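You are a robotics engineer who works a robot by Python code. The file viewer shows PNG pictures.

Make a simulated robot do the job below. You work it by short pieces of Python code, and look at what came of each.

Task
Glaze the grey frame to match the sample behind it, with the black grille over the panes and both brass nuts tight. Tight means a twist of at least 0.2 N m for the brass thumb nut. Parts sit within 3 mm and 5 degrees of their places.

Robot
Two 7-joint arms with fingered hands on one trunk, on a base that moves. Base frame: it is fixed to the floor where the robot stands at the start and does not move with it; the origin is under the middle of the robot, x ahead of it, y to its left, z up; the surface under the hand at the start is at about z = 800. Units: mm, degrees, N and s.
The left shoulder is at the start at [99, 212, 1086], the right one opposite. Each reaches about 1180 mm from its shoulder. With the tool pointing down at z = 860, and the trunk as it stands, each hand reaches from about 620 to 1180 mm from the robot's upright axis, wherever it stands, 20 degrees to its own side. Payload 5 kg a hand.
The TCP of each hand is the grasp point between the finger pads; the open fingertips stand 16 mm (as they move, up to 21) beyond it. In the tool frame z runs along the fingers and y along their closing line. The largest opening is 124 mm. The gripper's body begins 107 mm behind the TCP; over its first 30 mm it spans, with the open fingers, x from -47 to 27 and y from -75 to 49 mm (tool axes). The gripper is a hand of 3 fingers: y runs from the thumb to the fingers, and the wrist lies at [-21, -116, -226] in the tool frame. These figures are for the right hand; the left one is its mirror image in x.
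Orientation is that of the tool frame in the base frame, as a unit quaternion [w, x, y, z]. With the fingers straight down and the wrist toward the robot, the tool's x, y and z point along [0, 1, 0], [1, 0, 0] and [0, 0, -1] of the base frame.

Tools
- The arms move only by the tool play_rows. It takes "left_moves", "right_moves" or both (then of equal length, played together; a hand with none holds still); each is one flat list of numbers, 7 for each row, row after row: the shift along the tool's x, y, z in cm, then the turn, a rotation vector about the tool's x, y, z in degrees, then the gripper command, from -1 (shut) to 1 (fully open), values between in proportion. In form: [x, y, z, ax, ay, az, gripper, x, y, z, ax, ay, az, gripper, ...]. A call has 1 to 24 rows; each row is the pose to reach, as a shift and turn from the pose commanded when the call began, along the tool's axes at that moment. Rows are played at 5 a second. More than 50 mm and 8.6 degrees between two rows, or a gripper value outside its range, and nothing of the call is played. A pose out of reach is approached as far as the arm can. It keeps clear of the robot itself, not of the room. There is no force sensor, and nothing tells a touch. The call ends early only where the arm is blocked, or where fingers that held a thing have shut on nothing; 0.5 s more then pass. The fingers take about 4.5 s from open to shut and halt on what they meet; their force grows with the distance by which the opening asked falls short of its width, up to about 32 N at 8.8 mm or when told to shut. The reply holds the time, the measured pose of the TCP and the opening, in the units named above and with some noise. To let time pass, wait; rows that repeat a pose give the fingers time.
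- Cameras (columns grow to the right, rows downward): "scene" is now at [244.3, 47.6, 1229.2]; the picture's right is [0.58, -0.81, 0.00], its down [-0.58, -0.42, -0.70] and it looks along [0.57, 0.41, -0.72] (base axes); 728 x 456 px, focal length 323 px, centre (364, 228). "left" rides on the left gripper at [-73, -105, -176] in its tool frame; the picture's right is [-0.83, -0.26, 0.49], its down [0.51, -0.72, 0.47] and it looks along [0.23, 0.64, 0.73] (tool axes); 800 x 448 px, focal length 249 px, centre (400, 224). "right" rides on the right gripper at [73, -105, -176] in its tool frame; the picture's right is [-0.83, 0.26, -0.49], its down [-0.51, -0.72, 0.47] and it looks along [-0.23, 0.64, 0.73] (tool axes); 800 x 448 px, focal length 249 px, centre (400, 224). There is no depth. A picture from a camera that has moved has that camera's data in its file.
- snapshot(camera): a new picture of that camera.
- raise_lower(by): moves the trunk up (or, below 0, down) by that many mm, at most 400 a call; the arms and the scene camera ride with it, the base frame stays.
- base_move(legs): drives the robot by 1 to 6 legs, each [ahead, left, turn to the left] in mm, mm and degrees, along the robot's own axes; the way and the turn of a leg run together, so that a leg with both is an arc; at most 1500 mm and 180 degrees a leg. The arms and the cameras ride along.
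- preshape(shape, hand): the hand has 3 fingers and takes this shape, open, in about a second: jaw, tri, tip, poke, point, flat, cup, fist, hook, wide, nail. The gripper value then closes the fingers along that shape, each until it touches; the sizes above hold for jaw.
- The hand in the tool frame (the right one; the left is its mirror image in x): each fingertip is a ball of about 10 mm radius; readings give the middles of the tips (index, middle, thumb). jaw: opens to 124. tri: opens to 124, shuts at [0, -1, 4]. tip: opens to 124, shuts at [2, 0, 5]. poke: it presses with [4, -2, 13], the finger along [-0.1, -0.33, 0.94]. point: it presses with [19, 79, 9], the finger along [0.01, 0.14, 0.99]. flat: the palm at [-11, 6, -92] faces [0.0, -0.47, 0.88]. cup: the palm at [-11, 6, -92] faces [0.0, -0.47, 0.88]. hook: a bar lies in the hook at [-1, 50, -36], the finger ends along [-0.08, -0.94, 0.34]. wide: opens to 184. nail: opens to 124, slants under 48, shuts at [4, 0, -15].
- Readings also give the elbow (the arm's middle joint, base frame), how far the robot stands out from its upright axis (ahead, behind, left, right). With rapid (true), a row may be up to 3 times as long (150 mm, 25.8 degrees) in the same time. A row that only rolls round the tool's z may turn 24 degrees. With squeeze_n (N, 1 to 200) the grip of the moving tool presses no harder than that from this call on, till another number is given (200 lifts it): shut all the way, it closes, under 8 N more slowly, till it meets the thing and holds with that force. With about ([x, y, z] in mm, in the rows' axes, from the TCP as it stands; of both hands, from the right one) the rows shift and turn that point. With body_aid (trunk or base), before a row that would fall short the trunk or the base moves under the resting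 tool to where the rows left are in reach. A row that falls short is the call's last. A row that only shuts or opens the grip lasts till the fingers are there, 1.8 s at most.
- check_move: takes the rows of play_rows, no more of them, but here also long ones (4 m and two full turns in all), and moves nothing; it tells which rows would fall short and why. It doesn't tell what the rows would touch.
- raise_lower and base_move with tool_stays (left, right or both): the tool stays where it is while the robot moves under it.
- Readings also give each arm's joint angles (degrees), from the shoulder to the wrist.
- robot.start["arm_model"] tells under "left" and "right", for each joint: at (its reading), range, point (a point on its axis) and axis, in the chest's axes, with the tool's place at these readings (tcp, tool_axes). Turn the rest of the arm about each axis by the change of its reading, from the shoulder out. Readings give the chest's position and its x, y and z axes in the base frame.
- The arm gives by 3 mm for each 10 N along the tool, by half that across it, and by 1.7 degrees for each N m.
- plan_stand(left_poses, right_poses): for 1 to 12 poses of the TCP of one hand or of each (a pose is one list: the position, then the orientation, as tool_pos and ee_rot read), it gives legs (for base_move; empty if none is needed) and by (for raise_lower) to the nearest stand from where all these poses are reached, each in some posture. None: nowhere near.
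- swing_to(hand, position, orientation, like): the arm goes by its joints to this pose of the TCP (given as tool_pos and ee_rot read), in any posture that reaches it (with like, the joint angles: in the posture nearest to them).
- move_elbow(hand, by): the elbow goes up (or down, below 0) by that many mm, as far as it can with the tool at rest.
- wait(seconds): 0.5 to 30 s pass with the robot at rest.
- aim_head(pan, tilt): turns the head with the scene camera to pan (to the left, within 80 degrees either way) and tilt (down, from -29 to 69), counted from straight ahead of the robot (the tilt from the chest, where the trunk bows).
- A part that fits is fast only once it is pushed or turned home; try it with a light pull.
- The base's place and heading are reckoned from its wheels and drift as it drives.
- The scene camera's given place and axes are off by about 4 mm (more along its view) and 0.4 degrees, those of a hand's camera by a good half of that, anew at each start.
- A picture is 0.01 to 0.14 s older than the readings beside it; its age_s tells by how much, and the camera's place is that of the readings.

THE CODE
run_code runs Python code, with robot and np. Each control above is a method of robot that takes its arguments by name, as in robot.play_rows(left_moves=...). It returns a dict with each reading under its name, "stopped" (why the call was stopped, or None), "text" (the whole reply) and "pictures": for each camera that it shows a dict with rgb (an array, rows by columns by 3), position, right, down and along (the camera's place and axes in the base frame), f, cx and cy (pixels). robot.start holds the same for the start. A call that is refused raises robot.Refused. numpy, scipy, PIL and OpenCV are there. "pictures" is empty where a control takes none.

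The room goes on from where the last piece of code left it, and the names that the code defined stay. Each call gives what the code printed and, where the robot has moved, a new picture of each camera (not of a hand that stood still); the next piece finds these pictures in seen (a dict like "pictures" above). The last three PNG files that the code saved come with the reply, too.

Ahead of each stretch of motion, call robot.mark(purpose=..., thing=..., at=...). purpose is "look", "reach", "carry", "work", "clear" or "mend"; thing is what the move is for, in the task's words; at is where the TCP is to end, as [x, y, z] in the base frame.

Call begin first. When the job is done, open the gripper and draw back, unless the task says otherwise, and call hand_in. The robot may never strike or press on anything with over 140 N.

Request:
begin()

```text
The code runs in /workdir/runs/start0.
time_s: 0.0
left_tool_pos: [432.4, 623.9, 1057.9]
left_ee_rot: [0.0, 0.707, 0.707, 0.0]
left_grip_width: 123.4
left_shape: jaw
left_fingertips: [[-9.1, 70.0, 3.7], [16.0, 70.6, 4.4], [0.1, -72.2, 2.5]]
left_joint angles: [15.9, 65.9, 71.9, 119.9, 84.8, -106.9, 7.1]
left_elbow: [52.2, 659.5, 928.1]
right_tool_pos: [672.3, 81.6, 1086.2]
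right_ee_rot: [0.0, 0.707, 0.707, 0.0]
right_grip_width: 123.6
right_shape: jaw
right_fingertips: [[9.3, 70.3, 4.1], [-16.1, 72.1, 5.2], [-0.4, -72.4, 2.2]]
right_joint angles: [126.1, 18.0, -60.5, 111.5, 60.3, -115.2, 77.4]
right_elbow: [565.7, -328.1, 1103.2]
trunk travel left (down, up): [-275.0, 289.0]
robot x, y, heading: [-0.4, 2.0, 0.2]
stands out: [767.0, 297.0, 751.0, 413.0]
chest position: [83.9, -0.1, 1096.6]
chest axes: [[0.8072, 0.0, -0.5903], [0.0, 1.0, 0.0], [0.5903, 0.0, 0.8072]]
head pan, tilt: [35.6, 45.7]
at 0 s; pictures: scene, right, left
```

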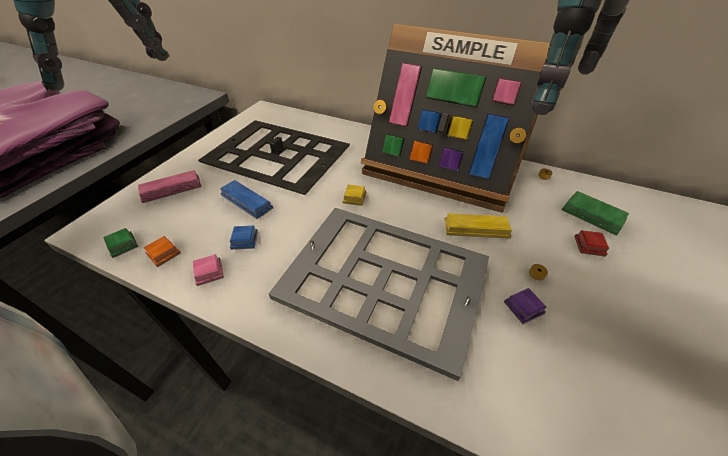

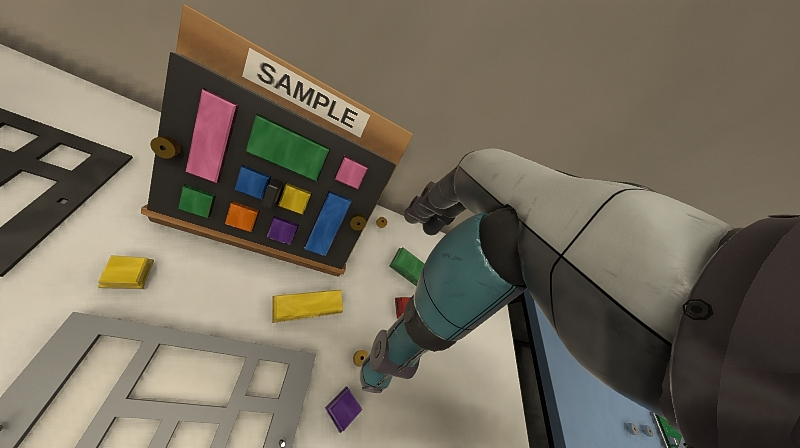

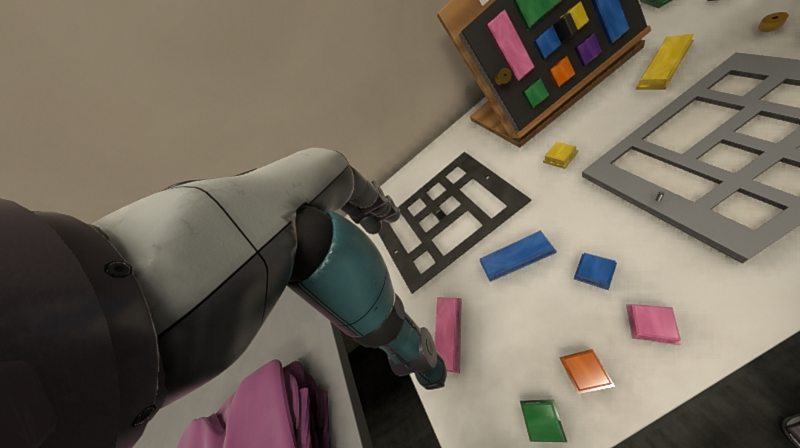

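```python
import json
s=robot.start
for k,v in s.items():
    if k not in('pictures','text'): print(k, v)
for c,p in s['pictures'].items():
    print(c,{k:(v if k!='rgb' else v.shape) for k,v in p.items()})
from PIL import Image
im=Image.fromarray(s['pictures']['scene']['rgb']); im.resize((im.width*2,im.height*2),Image.LANCZOS).save('a.png')
print([m for m in dir(robot) if not m.startswith('_')])
```

```text
stopped None
time_s 0.0
left_tool_pos [432.4, 623.9, 1057.9]
left_ee_rot [0.0, 0.707, 0.707, 0.0]
left_grip_width 123.4
left_shape jaw
left_fingertips [[-9.1, 70.0, 3.7], [16.0, 70.6, 4.4], [0.1, -72.2, 2.5]]
left_joint angles [15.9, 65.9, 71.9, 119.9, 84.8, -106.9, 7.1]
left_elbow [52.2, 659.5, 928.1]
right_tool_pos [672.3, 81.6, 1086.2]
right_ee_rot [0.0, 0.707, 0.707, 0.0]
right_grip_width 123.6
right_shape jaw
right_fingertips [[9.3, 70.3, 4.1], [-16.1, 72.1, 5.2], [-0.4, -72.4, 2.2]]
right_joint angles [126.1, 18.0, -60.5, 111.5, 60.3, -115.2, 77.4]
right_elbow [565.7, -328.1, 1103.2]
trunk travel left (down, up) [-275.0, 289.0]
robot x, y, heading [-0.4, 2.0, 0.2]
stands out [767.0, 297.0, 751.0, 413.0]
chest position [83.9, -0.1, 1096.6]
chest axes [[0.8072, 0.0, -0.5903], [0.0, 1.0, 0.0], [0.5903, 0.0, 0.8072]]
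head pan, tilt [35.6, 45.7]
arm_model {'left': {'at': [15.88, 65.92, 71.94, 119.89, 84.76, -106.88, 7.12], 'range': [[-66.0, 170.0], [-23.0, 147.0], [-147.0, 147.0], [2.0, 144.0], [-164.0, 164.0], [-115.0, 115.0], [-172.0, 172.0]], 'point': [[20.0, 127.9, 0.0], [20.0, 211.7, 0.0], [36.0, 342.8, -56.3], [75.6, 662.4, -154.7], [79.7, 681.0, -10.2], [78.8, 645.4, 288.0], [131.4, 645.4, 272.1]], 'axis': [[0.0, -1.0, 0.0], [0.9618, 0.0, 0.2737], [-0.1117, -0.913, 0.3925], [0.9919, -0.1265, -0.0119], [0.0032, 0.1186, -0.9929], [-0.0358, -0.9923, -0.1186], [-0.9572, 0.0, 0.2894]], 'slides': [False, False, False, False, False, False, False], 'tcp': [305.3, 624.1, 174.3], 'tool_axes': [[0.0, 1.0, 0.0001], [0.8072, 0.0, 0.5903], [0.5903, 0.0001, -0.8072]]}, 'right': {'at': [126.1, 17.99, -60.47, 111.47, 60.28, -115.16, 77.36], 'range': [[-66.0, 170.0], [-23.0, 147.0], [-147.0, 147.0], [2.0, 144.0], [-164.0, 164.0], [-115.0, 115.0], [-172.0, 172.0]], 'point': [[20.0, -128.0, 0.0], [20.0, -211.7, 0.0], [130.3, -256.1, 80.4], [385.0, -329.8, 288.1], [360.3, -204.4, 358.3], [255.4, 60.8, 452.3], [308.0, 60.8, 436.4]], 'axis': [[0.0, -1.0, 0.0], [0.5892, 0.0, -0.808], [0.7685, -0.3088, 0.5604], [-0.6357, -0.4688, 0.6133], [-0.3495, 0.8832, 0.3129], [0.2826, -0.219, 0.9339], [0.9571, -0.0001, -0.2897]], 'slides': [False, False, False, False, False, False, False], 'tcp': [482.0, 82.1, 338.5], 'tool_axes': [[0.0002, 1.0, 0.0001], [0.8073, -0.0002, 0.5901], [0.5901, 0.0, -0.8073]]}}
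scene {'position': array([ 244.3,   47.6, 1229.2]), 'right': array([ 0.5818, -0.8133,  0.    ]), 'down': array([-0.5816, -0.4161, -0.699 ]), 'along': array([ 0.5685,  0.4067, -0.7151]), 'f': 322.9, 'cx': 364.0, 'cy': 228.0, 'age_s': 0.035, 'rgb': (456, 728, 3)}
right {'position': array([ 568.9,  155.5, 1262.6]), 'right': array([ 0.2622, -0.8306,  0.4914]), 'down': array([-0.7215, -0.5068, -0.4717]), 'along': array([ 0.6408, -0.2309, -0.7322]), 'f': 249.2, 'cx': 400.0, 'cy': 224.0, 'age_s': 0.031, 'rgb': (448, 800, 3)}
left {'position': array([ 327.9,  550.7, 1233.7]), 'right': array([-0.2623, -0.8304, -0.4916]), 'down': array([-0.7209,  0.5071, -0.4722]), 'along': array([ 0.6415,  0.2306, -0.7317]), 'f': 249.2, 'cx': 400.0, 'cy': 224.0, 'age_s': 0.022, 'rgb': (448, 800, 3)}
['Refused', 'start']
at 0 s; pictures: a.png
```

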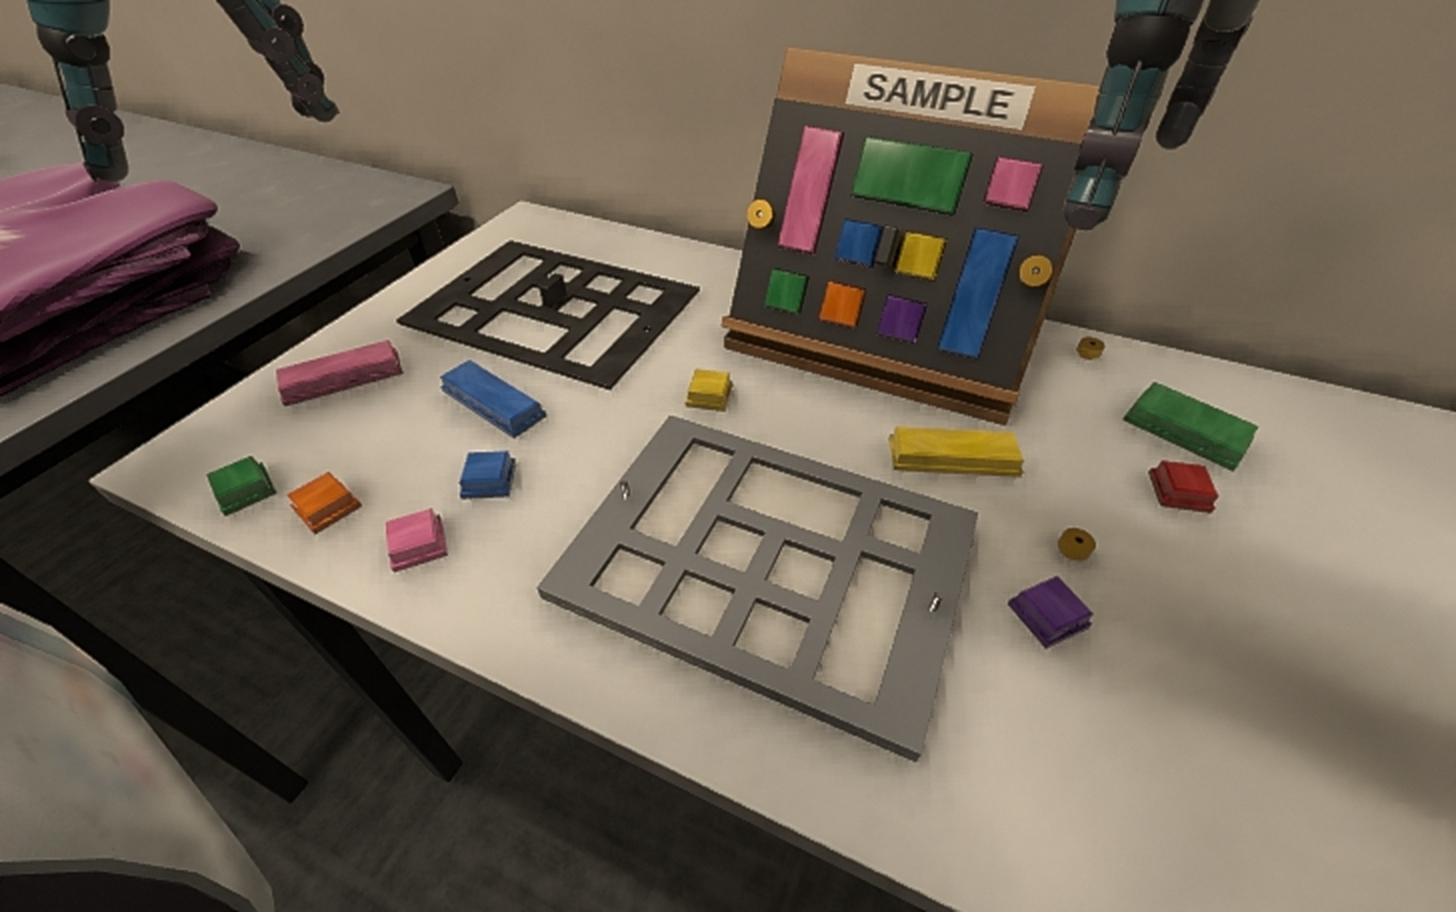

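```python
import cv2, time
from scipy.spatial.transform import Rotation as Rot
from scipy.optimize import least_squares
def snap(c,n=1):
    ims=[];ps=[]
    for i in range(n):
        r=robot.snapshot(camera=c); p=r['pictures'][c]; ims.append(p['rgb'].astype(np.float32)); ps.append(p)
    p=dict(ps[-1]); p['rgb']=np.mean(ims,0)
    for k in('position','right','down','along'): p[k]=np.mean([q[k] for q in ps],0)
    return p
def ray(p,u,v):
    d=p['along']+p['right']*(u-p['cx'])/p['f']+p['down']*(v-p['cy'])/p['f']; return d/np.linalg.norm(d)
def onz(p,u,v,z):
    d=ray(p,u,v); return p['position']+d*(z-p['position'][2])/d[2]
def proj(p,X):
    d=np.asarray(X,float)-p['position']; w=d@p['along']
    return np.stack([p['cx']+p['f']*(d@p['right'])/w,p['cy']+p['f']*(d@p['down'])/w],-1)
def tri(obs):
    A=np.zeros((3,3));b=np.zeros(3)
    for p,u,v in obs:
        d=ray(p,u,v);M=np.eye(3)-np.outer(d,d);A+=M;b+=M@p['position']
    X=np.linalg.solve(A,b)
    return X,[np.round(proj(p,X)-[u,v],1) for p,u,v in obs]
def crop(p,x0,y0,x1,y1,s,name,grid=10,gamma=1.0,lines=None):
    a=np.clip(p['rgb'][y0:y1,x0:x1].astype(np.float32),0,255)
    a=255*(a/255)**gamma
    a=cv2.resize(a,None,fx=s,fy=s,interpolation=cv2.INTER_CUBIC); a=np.ascontiguousarray(np.clip(a,0,255).astype(np.uint8))
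    if grid:
        for x in range((x0//grid+1)*grid,x1,grid):
            X=int((x-x0+.5)*s); cv2.line(a,(X,0),(X,7),(255,0,0),1); cv2.putText(a,str(x),(X-12,19),0,0.36,(255,0,0),1)
        for y in range((y0//grid+1)*grid,y1,grid):
            Y=int((y-y0+.5)*s); cv2.line(a,(0,Y),(7,Y),(255,0,0),1); cv2.putText(a,str(y),(9,Y+4),0,0.36,(255,0,0),1)
    if lines:
        for L in lines:
            q=((proj(p,np.array(L))-[x0,y0]+.5)*s-.5)
            cv2.polylines(a,[np.round(q*16).astype(np.int32)],False,(0,255,255),1,cv2.LINE_AA,4)
    if name: Image.fromarray(a).save(name)
    return a
t=time.time()
S0=snap('scene',10);R0=snap('right',8);L0=snap('left',8)
print(time.time()-t, robot.snapshot(camera='scene')['text'])
crop(S0,255,185,515,390,5,'a.png')
crop(S0,90,110,380,300,5,'b.png')
crop(S0,430,150,650,335,6,'c.png')
```

```text
12.26176381111145 taken
at 0 s; pictures: a.png, b.png, c.png
```

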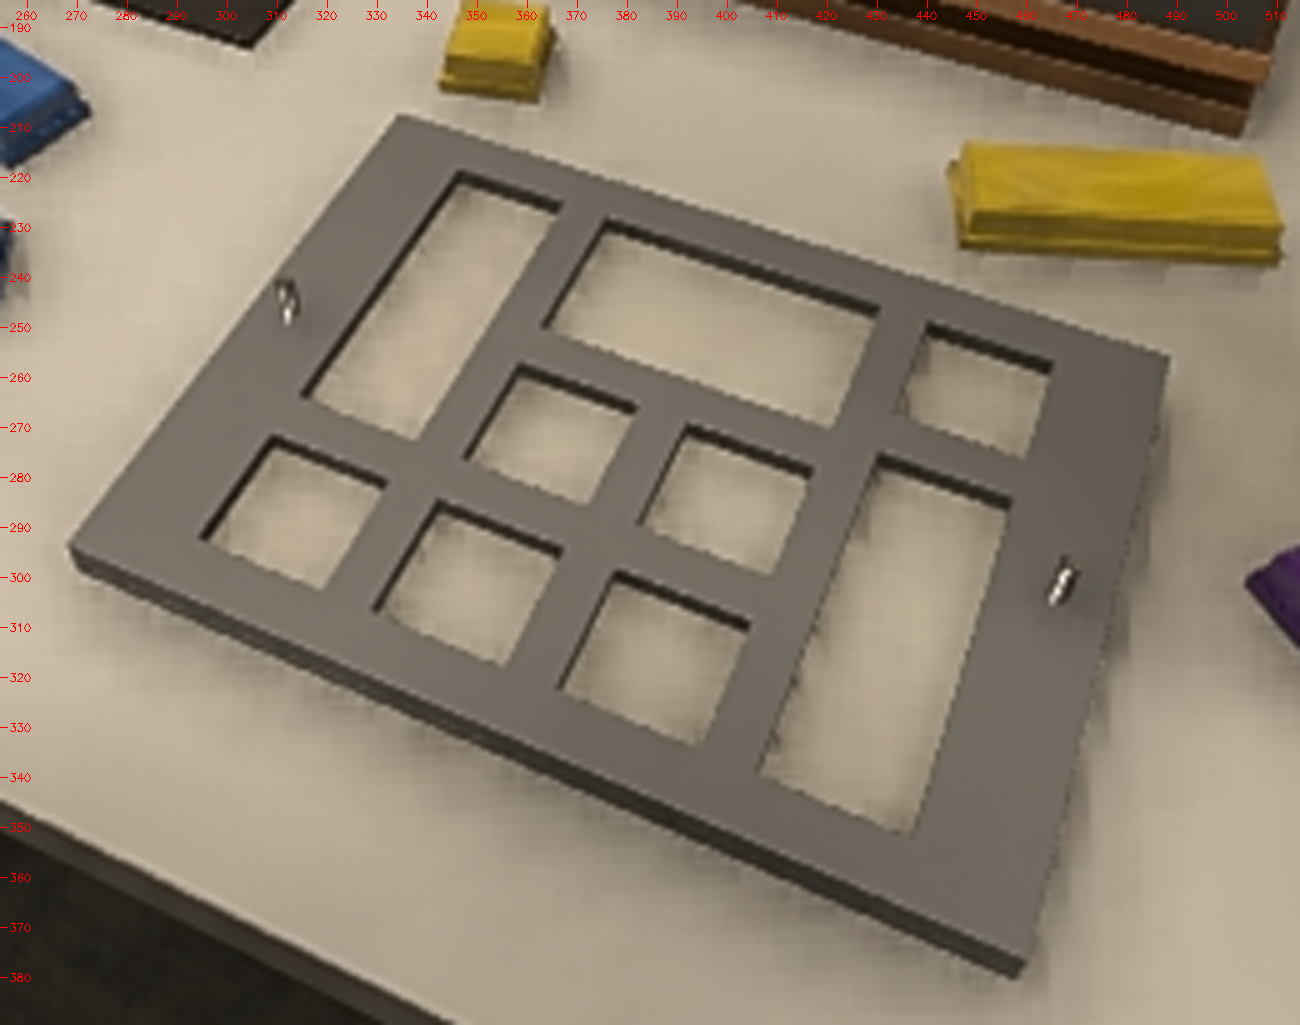

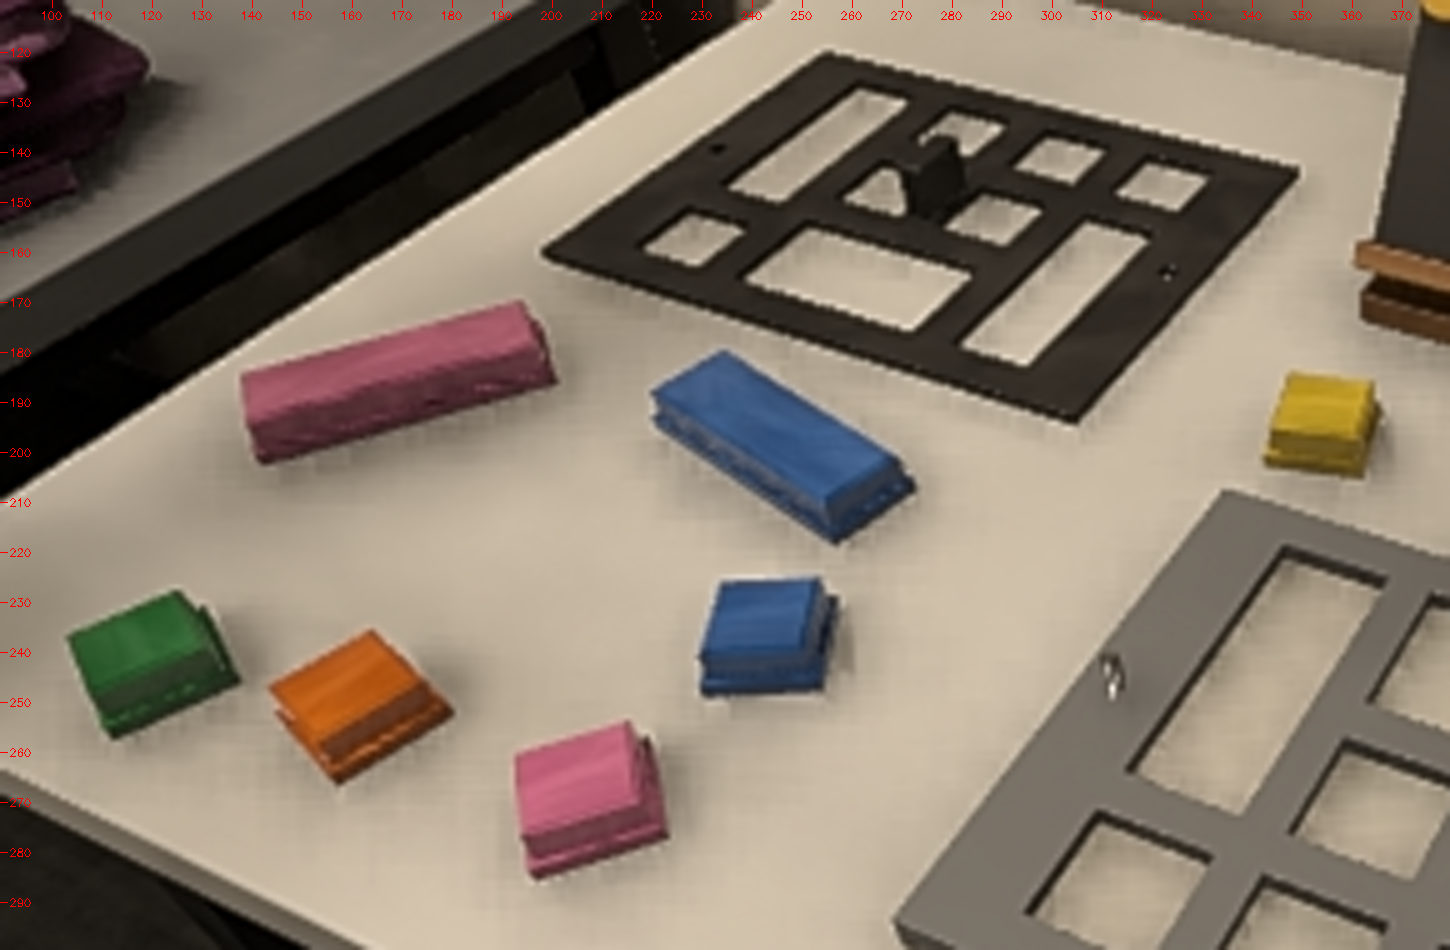

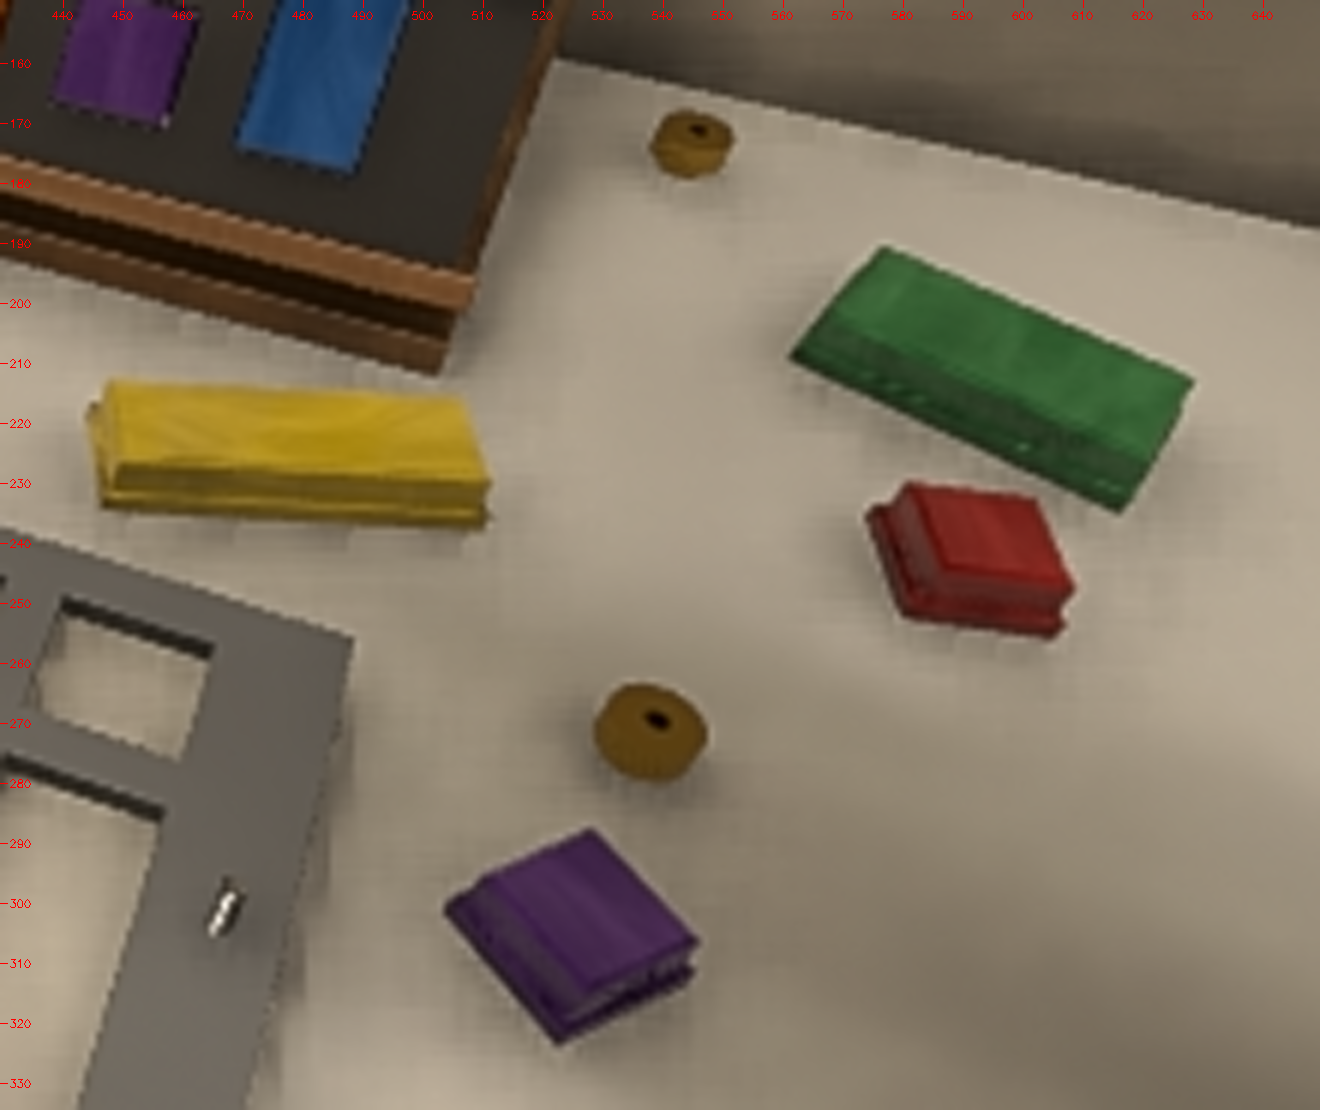

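```python
crop(L0,530,0,800,280,5,'a.png')
crop(R0,0,240,400,448,4,'b.png')
crop(L0,360,140,700,448,4,'c.png')
```

```text
at 0 s; pictures: a.png, b.png, c.png
```

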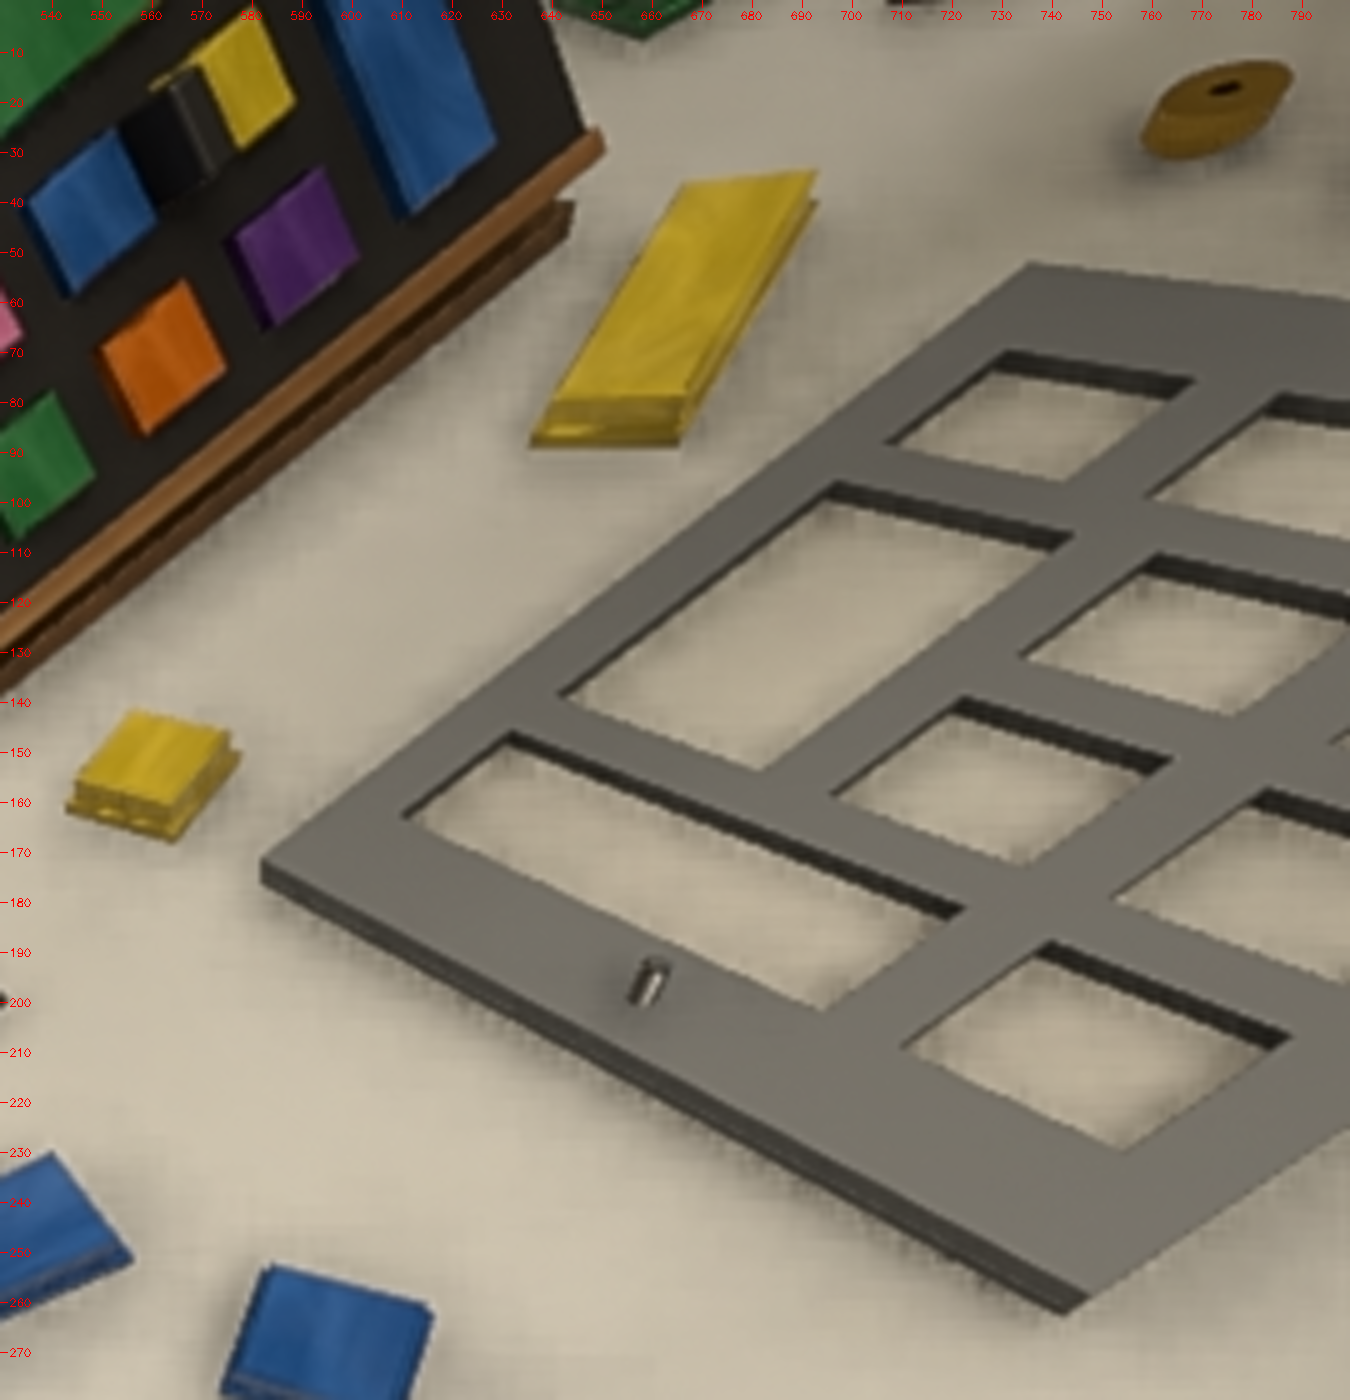

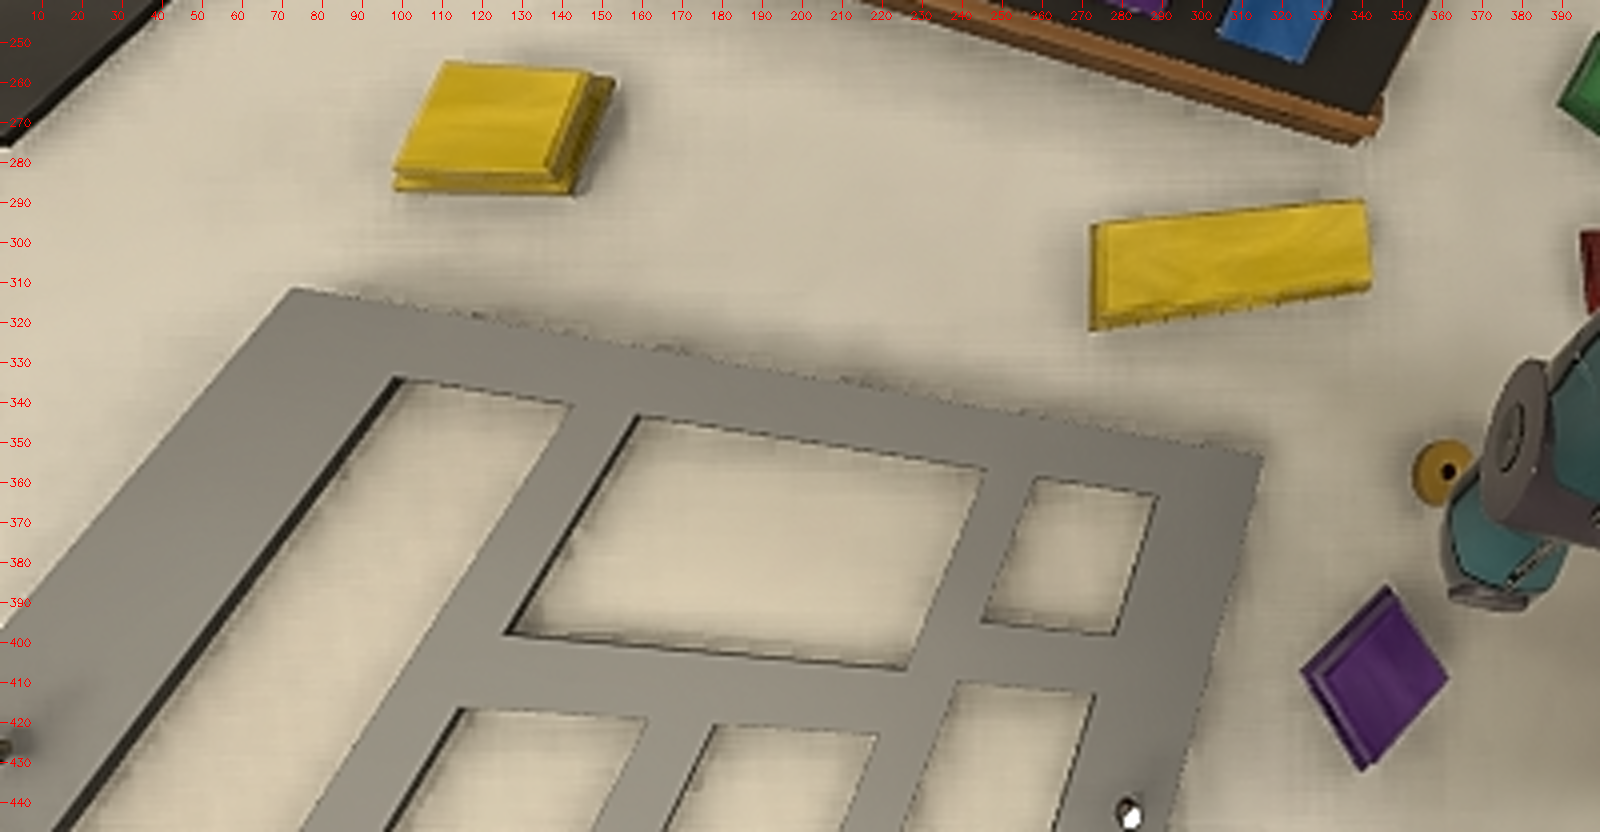

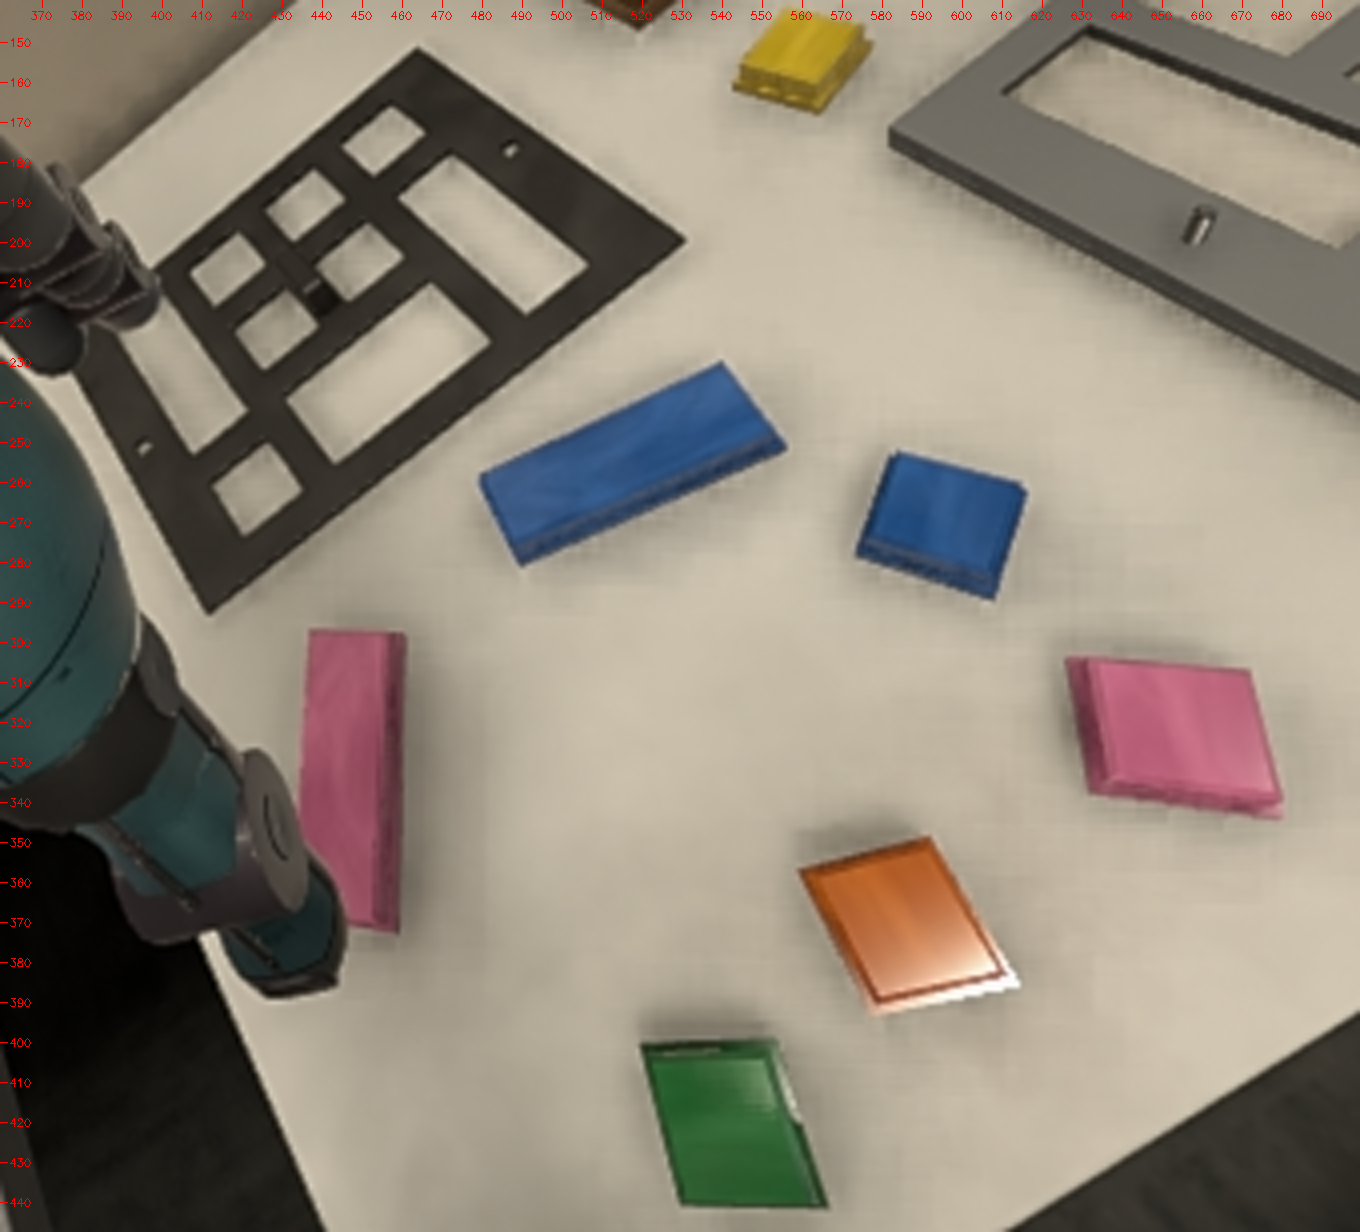

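```python
def cv_(x0,y0,s): return lambda X,Y:(x0+X/s-.5,y0+Y/s-.5)
cs=cv_(255,185,5);cl=cv_(530,0,5);cr=cv_(0,240,4)
# order FL,FR,NR,NL
so={'out':[(398,114),(1170,357),(1025,961),(69,543)],'pinkL':[(457,170),(565,203),(418,440),(301,396)],'greenL':[(606,217),(881,306),(833,429),(541,326)],
'pink':[(927,321),(1054,362),(1027,460),(893,415)],'blue':[(519,363),(638,404),(588,507),(464,459)],'yellow':[(686,423),(815,468),(772,576),(637,525)],
'blueL':[(876,452),(1013,498),(912,838),(757,773)],'green':[(272,434),(388,480),(322,590),(199,539)],'orange':[(438,499),(565,547),(505,665),(372,610)],'purple':[(615,569),(752,622),(700,748),(556,688)]}
lo={'out':[(261,859),(1030,262),None,(1088,1297)],'pinkL':[(401,817),(511,731),(968,908),(825,1011)],'greenL':[(557,695),(833,480),(1076,533),(762,772)],'pink':[(884,443),(1006,349),(1197,379),(1066,482)],'green':[(900,1047),(1048,940),(1295,1036),(1124,1151)]}
ro={'out':[(292,288),(1264,456),None,None],'pinkL':[(394,376),(574,403),None,None],'greenL':[(637,414),(987,468),(906,670),(503,634)],'pink':[(1035,477),(1159,495),(1115,635),(981,623)]}
np.set_printoptions(suppress=True,precision=2,linewidth=170)
for k in lo:
  for i in range(4):
    ob=[(S0,*cs(*so[k][i]))]
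    if lo[k][i]: ob.append((L0,*cl(*lo[k][i])))
    if k in ro and ro[k][i]: ob.append((R0,*cr(*ro[k][i])))
    if len(ob)>1: print(k,i,*tri(ob))
```

```text
out 0 [578.7  351.84 823.67] [array([1.6, 0.6]), array([-1. , -0.2]), array([-4.6,  1.2])]
out 1 [633.68  75.1  822.98] [array([1.6, 0.5]), array([-2.8, -0.3]), array([-1.8,  1.9])]
out 3 [376.28 314.46 824.06] [array([ 0., -0.]), array([0. , 0.1])]
pinkL 0 [567.79 315.57 823.5 ] [array([1.6, 0.6]), array([-1.5, -0.3]), array([-4.4,  1.8])]
pinkL 1 [576.53 274.59 823.03] [array([1.4, 0.8]), array([-1.6, -0.5]), array([-3.6,  1.6])]
pinkL 2 [463.64 254.13 824.91] [array([-0.3,  0.3]), array([-0.3, -0.4])]
pinkL 3 [455.57 294.67 825.38] [array([-0.2,  0.2]), array([-0.2, -0.2])]
greenL 0 [579.21 258.66 823.65] [array([1.5, 0.6]), array([-1.7, -0.3]), array([-3.4,  1.7])]
greenL 1 [598.95 161.34 822.83] [array([1.6, 0.6]), array([-1.9, -0.3]), array([-2.5,  1.5])]
greenL 2 [544.45 150.15 822.35] [array([1.4, 0.8]), array([-1.9, -0.4]), array([-2.7,  1.5])]
greenL 3 [524.86 248.22 822.93] [array([1.3, 1. ]), array([-1.8, -0.7]), array([-4. ,  1.9])]
pink 0 [601.26 145.77 823.61] [array([1.6, 0.5]), array([-2.2, -0.3]), array([-2.3,  1.8])]
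pink 1 [609.77 104.64 822.96] [array([1.6, 0.6]), array([-2.6, -0.3]), array([-2.2,  1.8])]
pink 2 [569.23  96.24 821.93] [array([1.5, 0.7]), array([-2.5, -0.3]), array([-2.1,  1.7])]
pink 3 [560.39 137.29 822.3 ] [array([1.5, 0.8]), array([-2.4, -0.4]), array([-2.6,  1.8])]
green 0 [439.67 292.16 825.24] [array([-0.,  0.]), array([-0.,  0.])]
green 1 [447.46 252.05 825.21] [array([ 0.1, -0.1]), array([0.1, 0.1])]
green 2 [407.1  243.58 824.41] [array([-0.1,  0.1]), array([-0.2, -0.2])]
green 3 [399.4  284.25 824.38] [array([ 0., -0.]), array([0.1, 0.1])]
at 0 s; pictures: none, as the robot has not moved
```

```python
def corr(p,c):
    # c: 3 shift (cam axes), 3 rotvec deg (cam axes)
    M=np.stack([p['right'],p['down'],p['along']],1)
    U,_,Vt=np.linalg.svd(M);M=U@Vt
    q=dict(p); q['position']=p['position']+M@c[:3]
    M2=M@Rot.from_rotvec(np.radians(c[3:6])).as_matrix()
    q['right'],q['down'],q['along']=M2.T
    q['cx']=p['cx']-.5;q['cy']=p['cy']-.5
    return q
def W(pose,P):
    x,y,z,a=pose;c,s=np.cos(np.radians(a)),np.sin(np.radians(a));P=np.asarray(P,float)
    return np.stack([x+c*P[...,0]-s*P[...,1],y+s*P[...,0]+c*P[...,1],z+P[...,2]],-1)
def Wi(pose,X):
    x,y,z,a=pose;c,s=np.cos(np.radians(a)),np.sin(np.radians(a));D=np.asarray(X,float)-[x,y,z]
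    return np.stack([c*D[...,0]+s*D[...,1],-s*D[...,0]+c*D[...,1],D[...,2]],-1)
def rect(r,z=0):
    a,b,la,lb=r;return np.array([[a+la/2,b+lb/2,z],[a+la/2,b-lb/2,z],[a-la/2,b-lb/2,z],[a-la/2,b+lb/2,z]])
keys=list(so)
pose0=[505,195,823,11.3]
r0={}
for k in keys:
    P=Wi(pose0,[onz(S0,*cs(*q),823) for q in so[k]]); r0[k]=[P[:,0].mean(),P[:,1].mean(),(P[0,0]+P[1,0]-P[2,0]-P[3,0])/2,(P[0,1]+P[3,1]-P[1,1]-P[2,1])/2]
sig={'scene':np.array([3,3,5,.3,.3,.3]),'left':np.array([1.7,1.7,2.5,.2,.2,.2]),'right':np.array([1.7,1.7,2.5,.2,.2,.2])}
def f(x):
    pose=x[:4];C=x[4:22].reshape(3,6);rr=dict(zip(keys,x[22:].reshape(-1,4)));res=[]
    for p,c,o,cvt,n in((S0,C[0],so,cs,'scene'),(L0,C[1],lo,cl,'left'),(R0,C[2],ro,cr,'right')):
        q=corr(p,c)
        for k in o:
            U=proj(q,W(pose,rect(rr[k])))
            for i in range(4):
                if o[k][i]: res+=list((U[i]-cvt(*o[k][i]))/0.4)
        res+=list(c/sig[n])
    res+=list(rr['out'][:2]*100)
    return np.array(res)
r=least_squares(f,np.r_[pose0,np.zeros(18),np.ravel([r0[k] for k in keys])])
x=r.x;sd=np.sqrt(np.diag(np.linalg.inv(r.jac.T@r.jac)))
print(np.sqrt(np.mean(r.fun**2)),x[:4],sd[:4]);print(x[4:22].reshape(3,6))
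for k,v in zip(keys,x[22:].reshape(-1,4)):print(k,v)
```

```text
0.5450241522119619 [505.84 191.77 818.78  11.05] [1.77 1.63 2.95 0.13]
[[ 2.11  0.26  0.55 -0.34  0.16 -0.  ]
 [-1.56 -0.94 -1.22 -0.27 -0.13 -0.13]
 [-0.93  1.58  0.94 -0.17 -0.01  0.14]]
out [ -0.     0.   206.76 283.94]
pinkL [ 28.76  86.67 113.69  41.96]
greenL [57.75 -0.34 56.01 99.98]
pink [ 64.53 -87.33  41.95  41.86]
blue [-7.23 28.73 41.53 41.56]
yellow [ -7.18 -29.26  41.33  42.19]
blueL [-29.24 -87.05 113.79  42.23]
green [-65.19  87.03  41.88  41.66]
orange [-64.8   28.94  41.53  41.85]
purple [-65.15 -29.03  41.46  42.14]
at 0 s; pictures: none, as the robot has not moved
```

```python
CAL={'scene':x[4:10].copy(),'left':x[10:16].copy(),'right':x[16:22].copy()}
FP=x[:4].copy()
S0['cam']='scene';L0['cam']='left';R0['cam']='right'
def C(p): return corr(p,CAL[p['cam']])
from scipy.special import ndtr
def pcov(U,X,Y,s):
    A=0.5*np.sum(U[:,0]*np.roll(U[:,1],-1)-U[:,1]*np.roll(U[:,0],-1))
    if A<0:U=U[::-1]
    n=len(U)
    D=[]
    for i in range(n):
        a=U[i];e=U[(i+1)%n]-a;l=np.hypot(*e)+1e-9
        D.append((e[0]*(Y-a[1])-e[1]*(X-a[0]))/l)
    if n==4:
        F=[ndtr(d/s) for d in D]
        return np.clip(F[0]+F[2]-1,0,1)*np.clip(F[1]+F[3]-1,0,1)
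    return ndtr(np.min(D,0)/s)
def boxfaces(pose,r,z0,z1):
    T=W(pose,rect(r,z1));B=W(pose,rect(r,z0));c=(T.mean(0)+B.mean(0))/2
    F=[T]+[np.array([T[i],T[(i+1)%4],B[(i+1)%4],B[i]]) for i in range(4)]
    return [(f,f.mean(0)-c) for f in F]
def render(p,solids,X,Y,s):
    cov=[np.ones_like(X)]
    for sol in solids:
        cs_=[pcov(proj(p,f),X,Y,s) if (p['position']-f.mean(0))@n>0 else np.zeros_like(X) for f,n in sol]
        a=np.sum(cs_,0);k=1/np.maximum(a,1);cs_=[c*k for c in cs_];a=a*k
        cov=[c*(1-a) for c in cov]+cs_
    return cov
def pane_solids(pose,d):
    la,lb,m,hf,h=d
    return [boxfaces(pose,[0,0,la,lb],0,hf),boxfaces(pose,[0,0,la-2*m,lb-2*m],hf,h)]
def region(p,solids,pad=4,mask=None):
    U=np.concatenate([proj(p,f) for sol in solids for f,n in sol])
    m=np.zeros(p['rgb'].shape[:2],np.uint8);cv2.fillConvexPoly(m,cv2.convexHull(np.round(U).astype(np.int32)),1)
    m=cv2.dilate(m,cv2.getStructuringElement(cv2.MORPH_ELLIPSE,(2*pad+1,2*pad+1)))
    if mask is not None: m[mask>0]=0
    Y,X=np.nonzero(m);return X.astype(float),Y.astype(float),p['rgb'][Y,X].astype(float)
def synres(p,solids,reg,s=0.7):
    X,Y,I=reg;cov=render(p,solids,X,Y,s)
    xs=(X-X.mean())/X.std();ys=(Y-Y.mean())/Y.std()
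    A=np.stack(cov+[cov[0]*xs,cov[0]*ys,cov[-5]*xs,cov[-5]*ys] if len(cov)>=6 else cov+[cov[0]*xs,cov[0]*ys],1)
    a=1-cov[0];mean=(I*a[:,None]**4).sum(0)/(a**4).sum()
    pr=np.zeros((A.shape[1],3));pr[1:len(cov)]=mean*.8
    lam=1.0
    co=np.linalg.solve(A.T@A+lam*np.diag([0]+[1]*(A.shape[1]-1)),A.T@I+lam*pr)
    return (A@co-I).ravel()
def wire(solids,p):
    return [np.vstack([f,f[:1]]) for sol in solids for f,n in sol if (p['position']-f.mean(0))@n>0]
cb=cv_(90,110,5);cc=cv_(430,150,6)
tops={'pinkL':[cb(240,376),cb(522,299),cb(543,335),cb(252,421)],'blueL':[cb(722,350),cb(900,458),cb(826,505),cb(651,391)],
'green':[cb(66,635),cb(178,590),cb(207,637),cb(92,689)],'orange':[cb(269,688),cb(372,629),cb(422,680),cb(321,744)],
'pink':[cb(514,757),cb(629,721),cb(643,787),cb(523,828)],'blue':[cb(721,580),cb(820,576),cb(807,644),cb(700,647)],
'yellow':[cb(1290,371),cb(1376,377),cb(1359,434),cb(1269,426)],'greenL':[cc(885,246),cc(1195,381),cc(1137,454),cc(822,309)],
'purple':[cc(480,877),cc(592,828),cc(700,938),cc(590,993)],'red':[cc(905,482),cc(1036,498),cc(1075,587),cc(938,568)],'yellowL':[cc(108,380),cc(466,399),cc(492,480),cc(115,461)]}
Sc=C(S0)
print('frame thickness: bottom corner', [onz(Sc,*cs(1018,981),z)-onz(Sc,*cs(1025,961),FP[2]) for z in (812,810,808)])
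PN={}
for k,t in tops.items():
    P=np.array([onz(Sc,*u,828) for u in t]);e1=(P[1]-P[0]+P[2]-P[3])/2;e2=(P[3]-P[0]+P[2]-P[1])/2
    PN[k]=np.r_[P.mean(0)[:2],811,np.degrees(np.arctan2(e1[1],e1[0]))]
    print(k,PN[k],np.linalg.norm(e1).round(1),np.linalg.norm(e2).round(1))
```

```text
frame thickness: bottom corner [array([-2.37, -0.77, -6.78]), array([-1.49, -0.83, -8.78]), array([ -0.61,  -0.9 , -10.78])]
pinkL [439.73 663.38 811.   -24.72] 106.3 31.5
blueL [500.26 507.38 811.   -92.3 ] 106.6 33.4
green [303.11 593.17 811.   -14.67] 34.3 31.2
orange [332.34 516.48 811.    -3.84] 34.1 35.1
pink [353.94 424.35 811.   -28.94] 34.8 29.5
blue [432.84 432.35 811.   -51.69] 34.6 31.6
yellow [633.84 343.74 811.   -61.45] 34.5 34.8
greenL [854.58 -49.2  811.   -99.24] 90.1 46.1
purple [579.29  -3.11 811.   -30.34] 34.2 33.9
red [765.56 -58.73 811.   -65.28] 34.8 33.5
yellowL [692.13 114.36 811.   -58.68] 106.2 33.9
at 0 s; pictures: none, as the robot has not moved
```

```python
DIM={k:[40,40,3,5,16.] for k in PN}
for k in('pinkL','blueL','yellowL'):DIM[k][0]=112
DIM['greenL'][:2]=[98,54]
views={'pinkL':[S0],'blueL':[S0,L0],'green':[S0,L0],'orange':[S0],'pink':[S0,L0],'blue':[S0,L0],'yellow':[S0,L0,R0],'greenL':[S0],'purple':[S0,R0],'red':[S0],'yellowL':[S0,L0,R0]}
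def fitpane(k,vs,free):
    v=np.r_[PN[k],DIM[k]].astype(float);ps=[C(p) for p in vs]
    for s in(1.3,0.7):
        regs=[region(p,pane_solids(v[:4],v[4:])) for p in ps]
        def f(y):
            w=v.copy();w[free]=y
            return np.concatenate([synres(p,pane_solids(w[:4],w[4:]),g,s) for p,g in zip(ps,regs)])
        r=least_squares(f,v[free],loss='soft_l1',f_scale=8,diff_step=None,max_nfev=40);v[free]=r.x
    return v,np.sqrt(np.mean(r.fun**2))
for k in('blueL','pink','blue','yellow','purple','yellowL'):
    print(k,*fitpane(k,views[k],list(range(9))))
a=crop(S0,262,275,332,320,10,None);b=crop(S0,400,338,470,383,10,None);c=crop(L0,700,220,770,265,10,None);d=crop(L0,575,140,645,185,10,None)
Image.fromarray(np.vstack([np.hstack([a,b]),np.hstack([c,d])])).save('a.png')
```

```text
blueL [505.51 516.68 811.36 -92.68 112.01  38.86   1.37  -9.35   8.33] 8.844358998730515
pink [354.82 429.41 803.52 -30.93  41.08  42.05   3.59   4.67  17.3 ] 9.774228765424091
blue [434.63 437.71 802.46 -50.31  41.98  40.55   3.88   4.71  19.13] 10.008633397345559
yellow [639.09 348.17 781.45 -65.36  40.85  41.16   2.96  21.85  39.26] 11.733545964478509
purple [584.63  -3.71 803.55 -30.81  40.61  40.     2.44   3.88  16.94] 9.315767294303315
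yellowL [699.42 115.71 803.16 -58.51 113.23  41.48   3.49   5.51  17.73] 9.0620518292535
at 0 s; pictures: a.png
```

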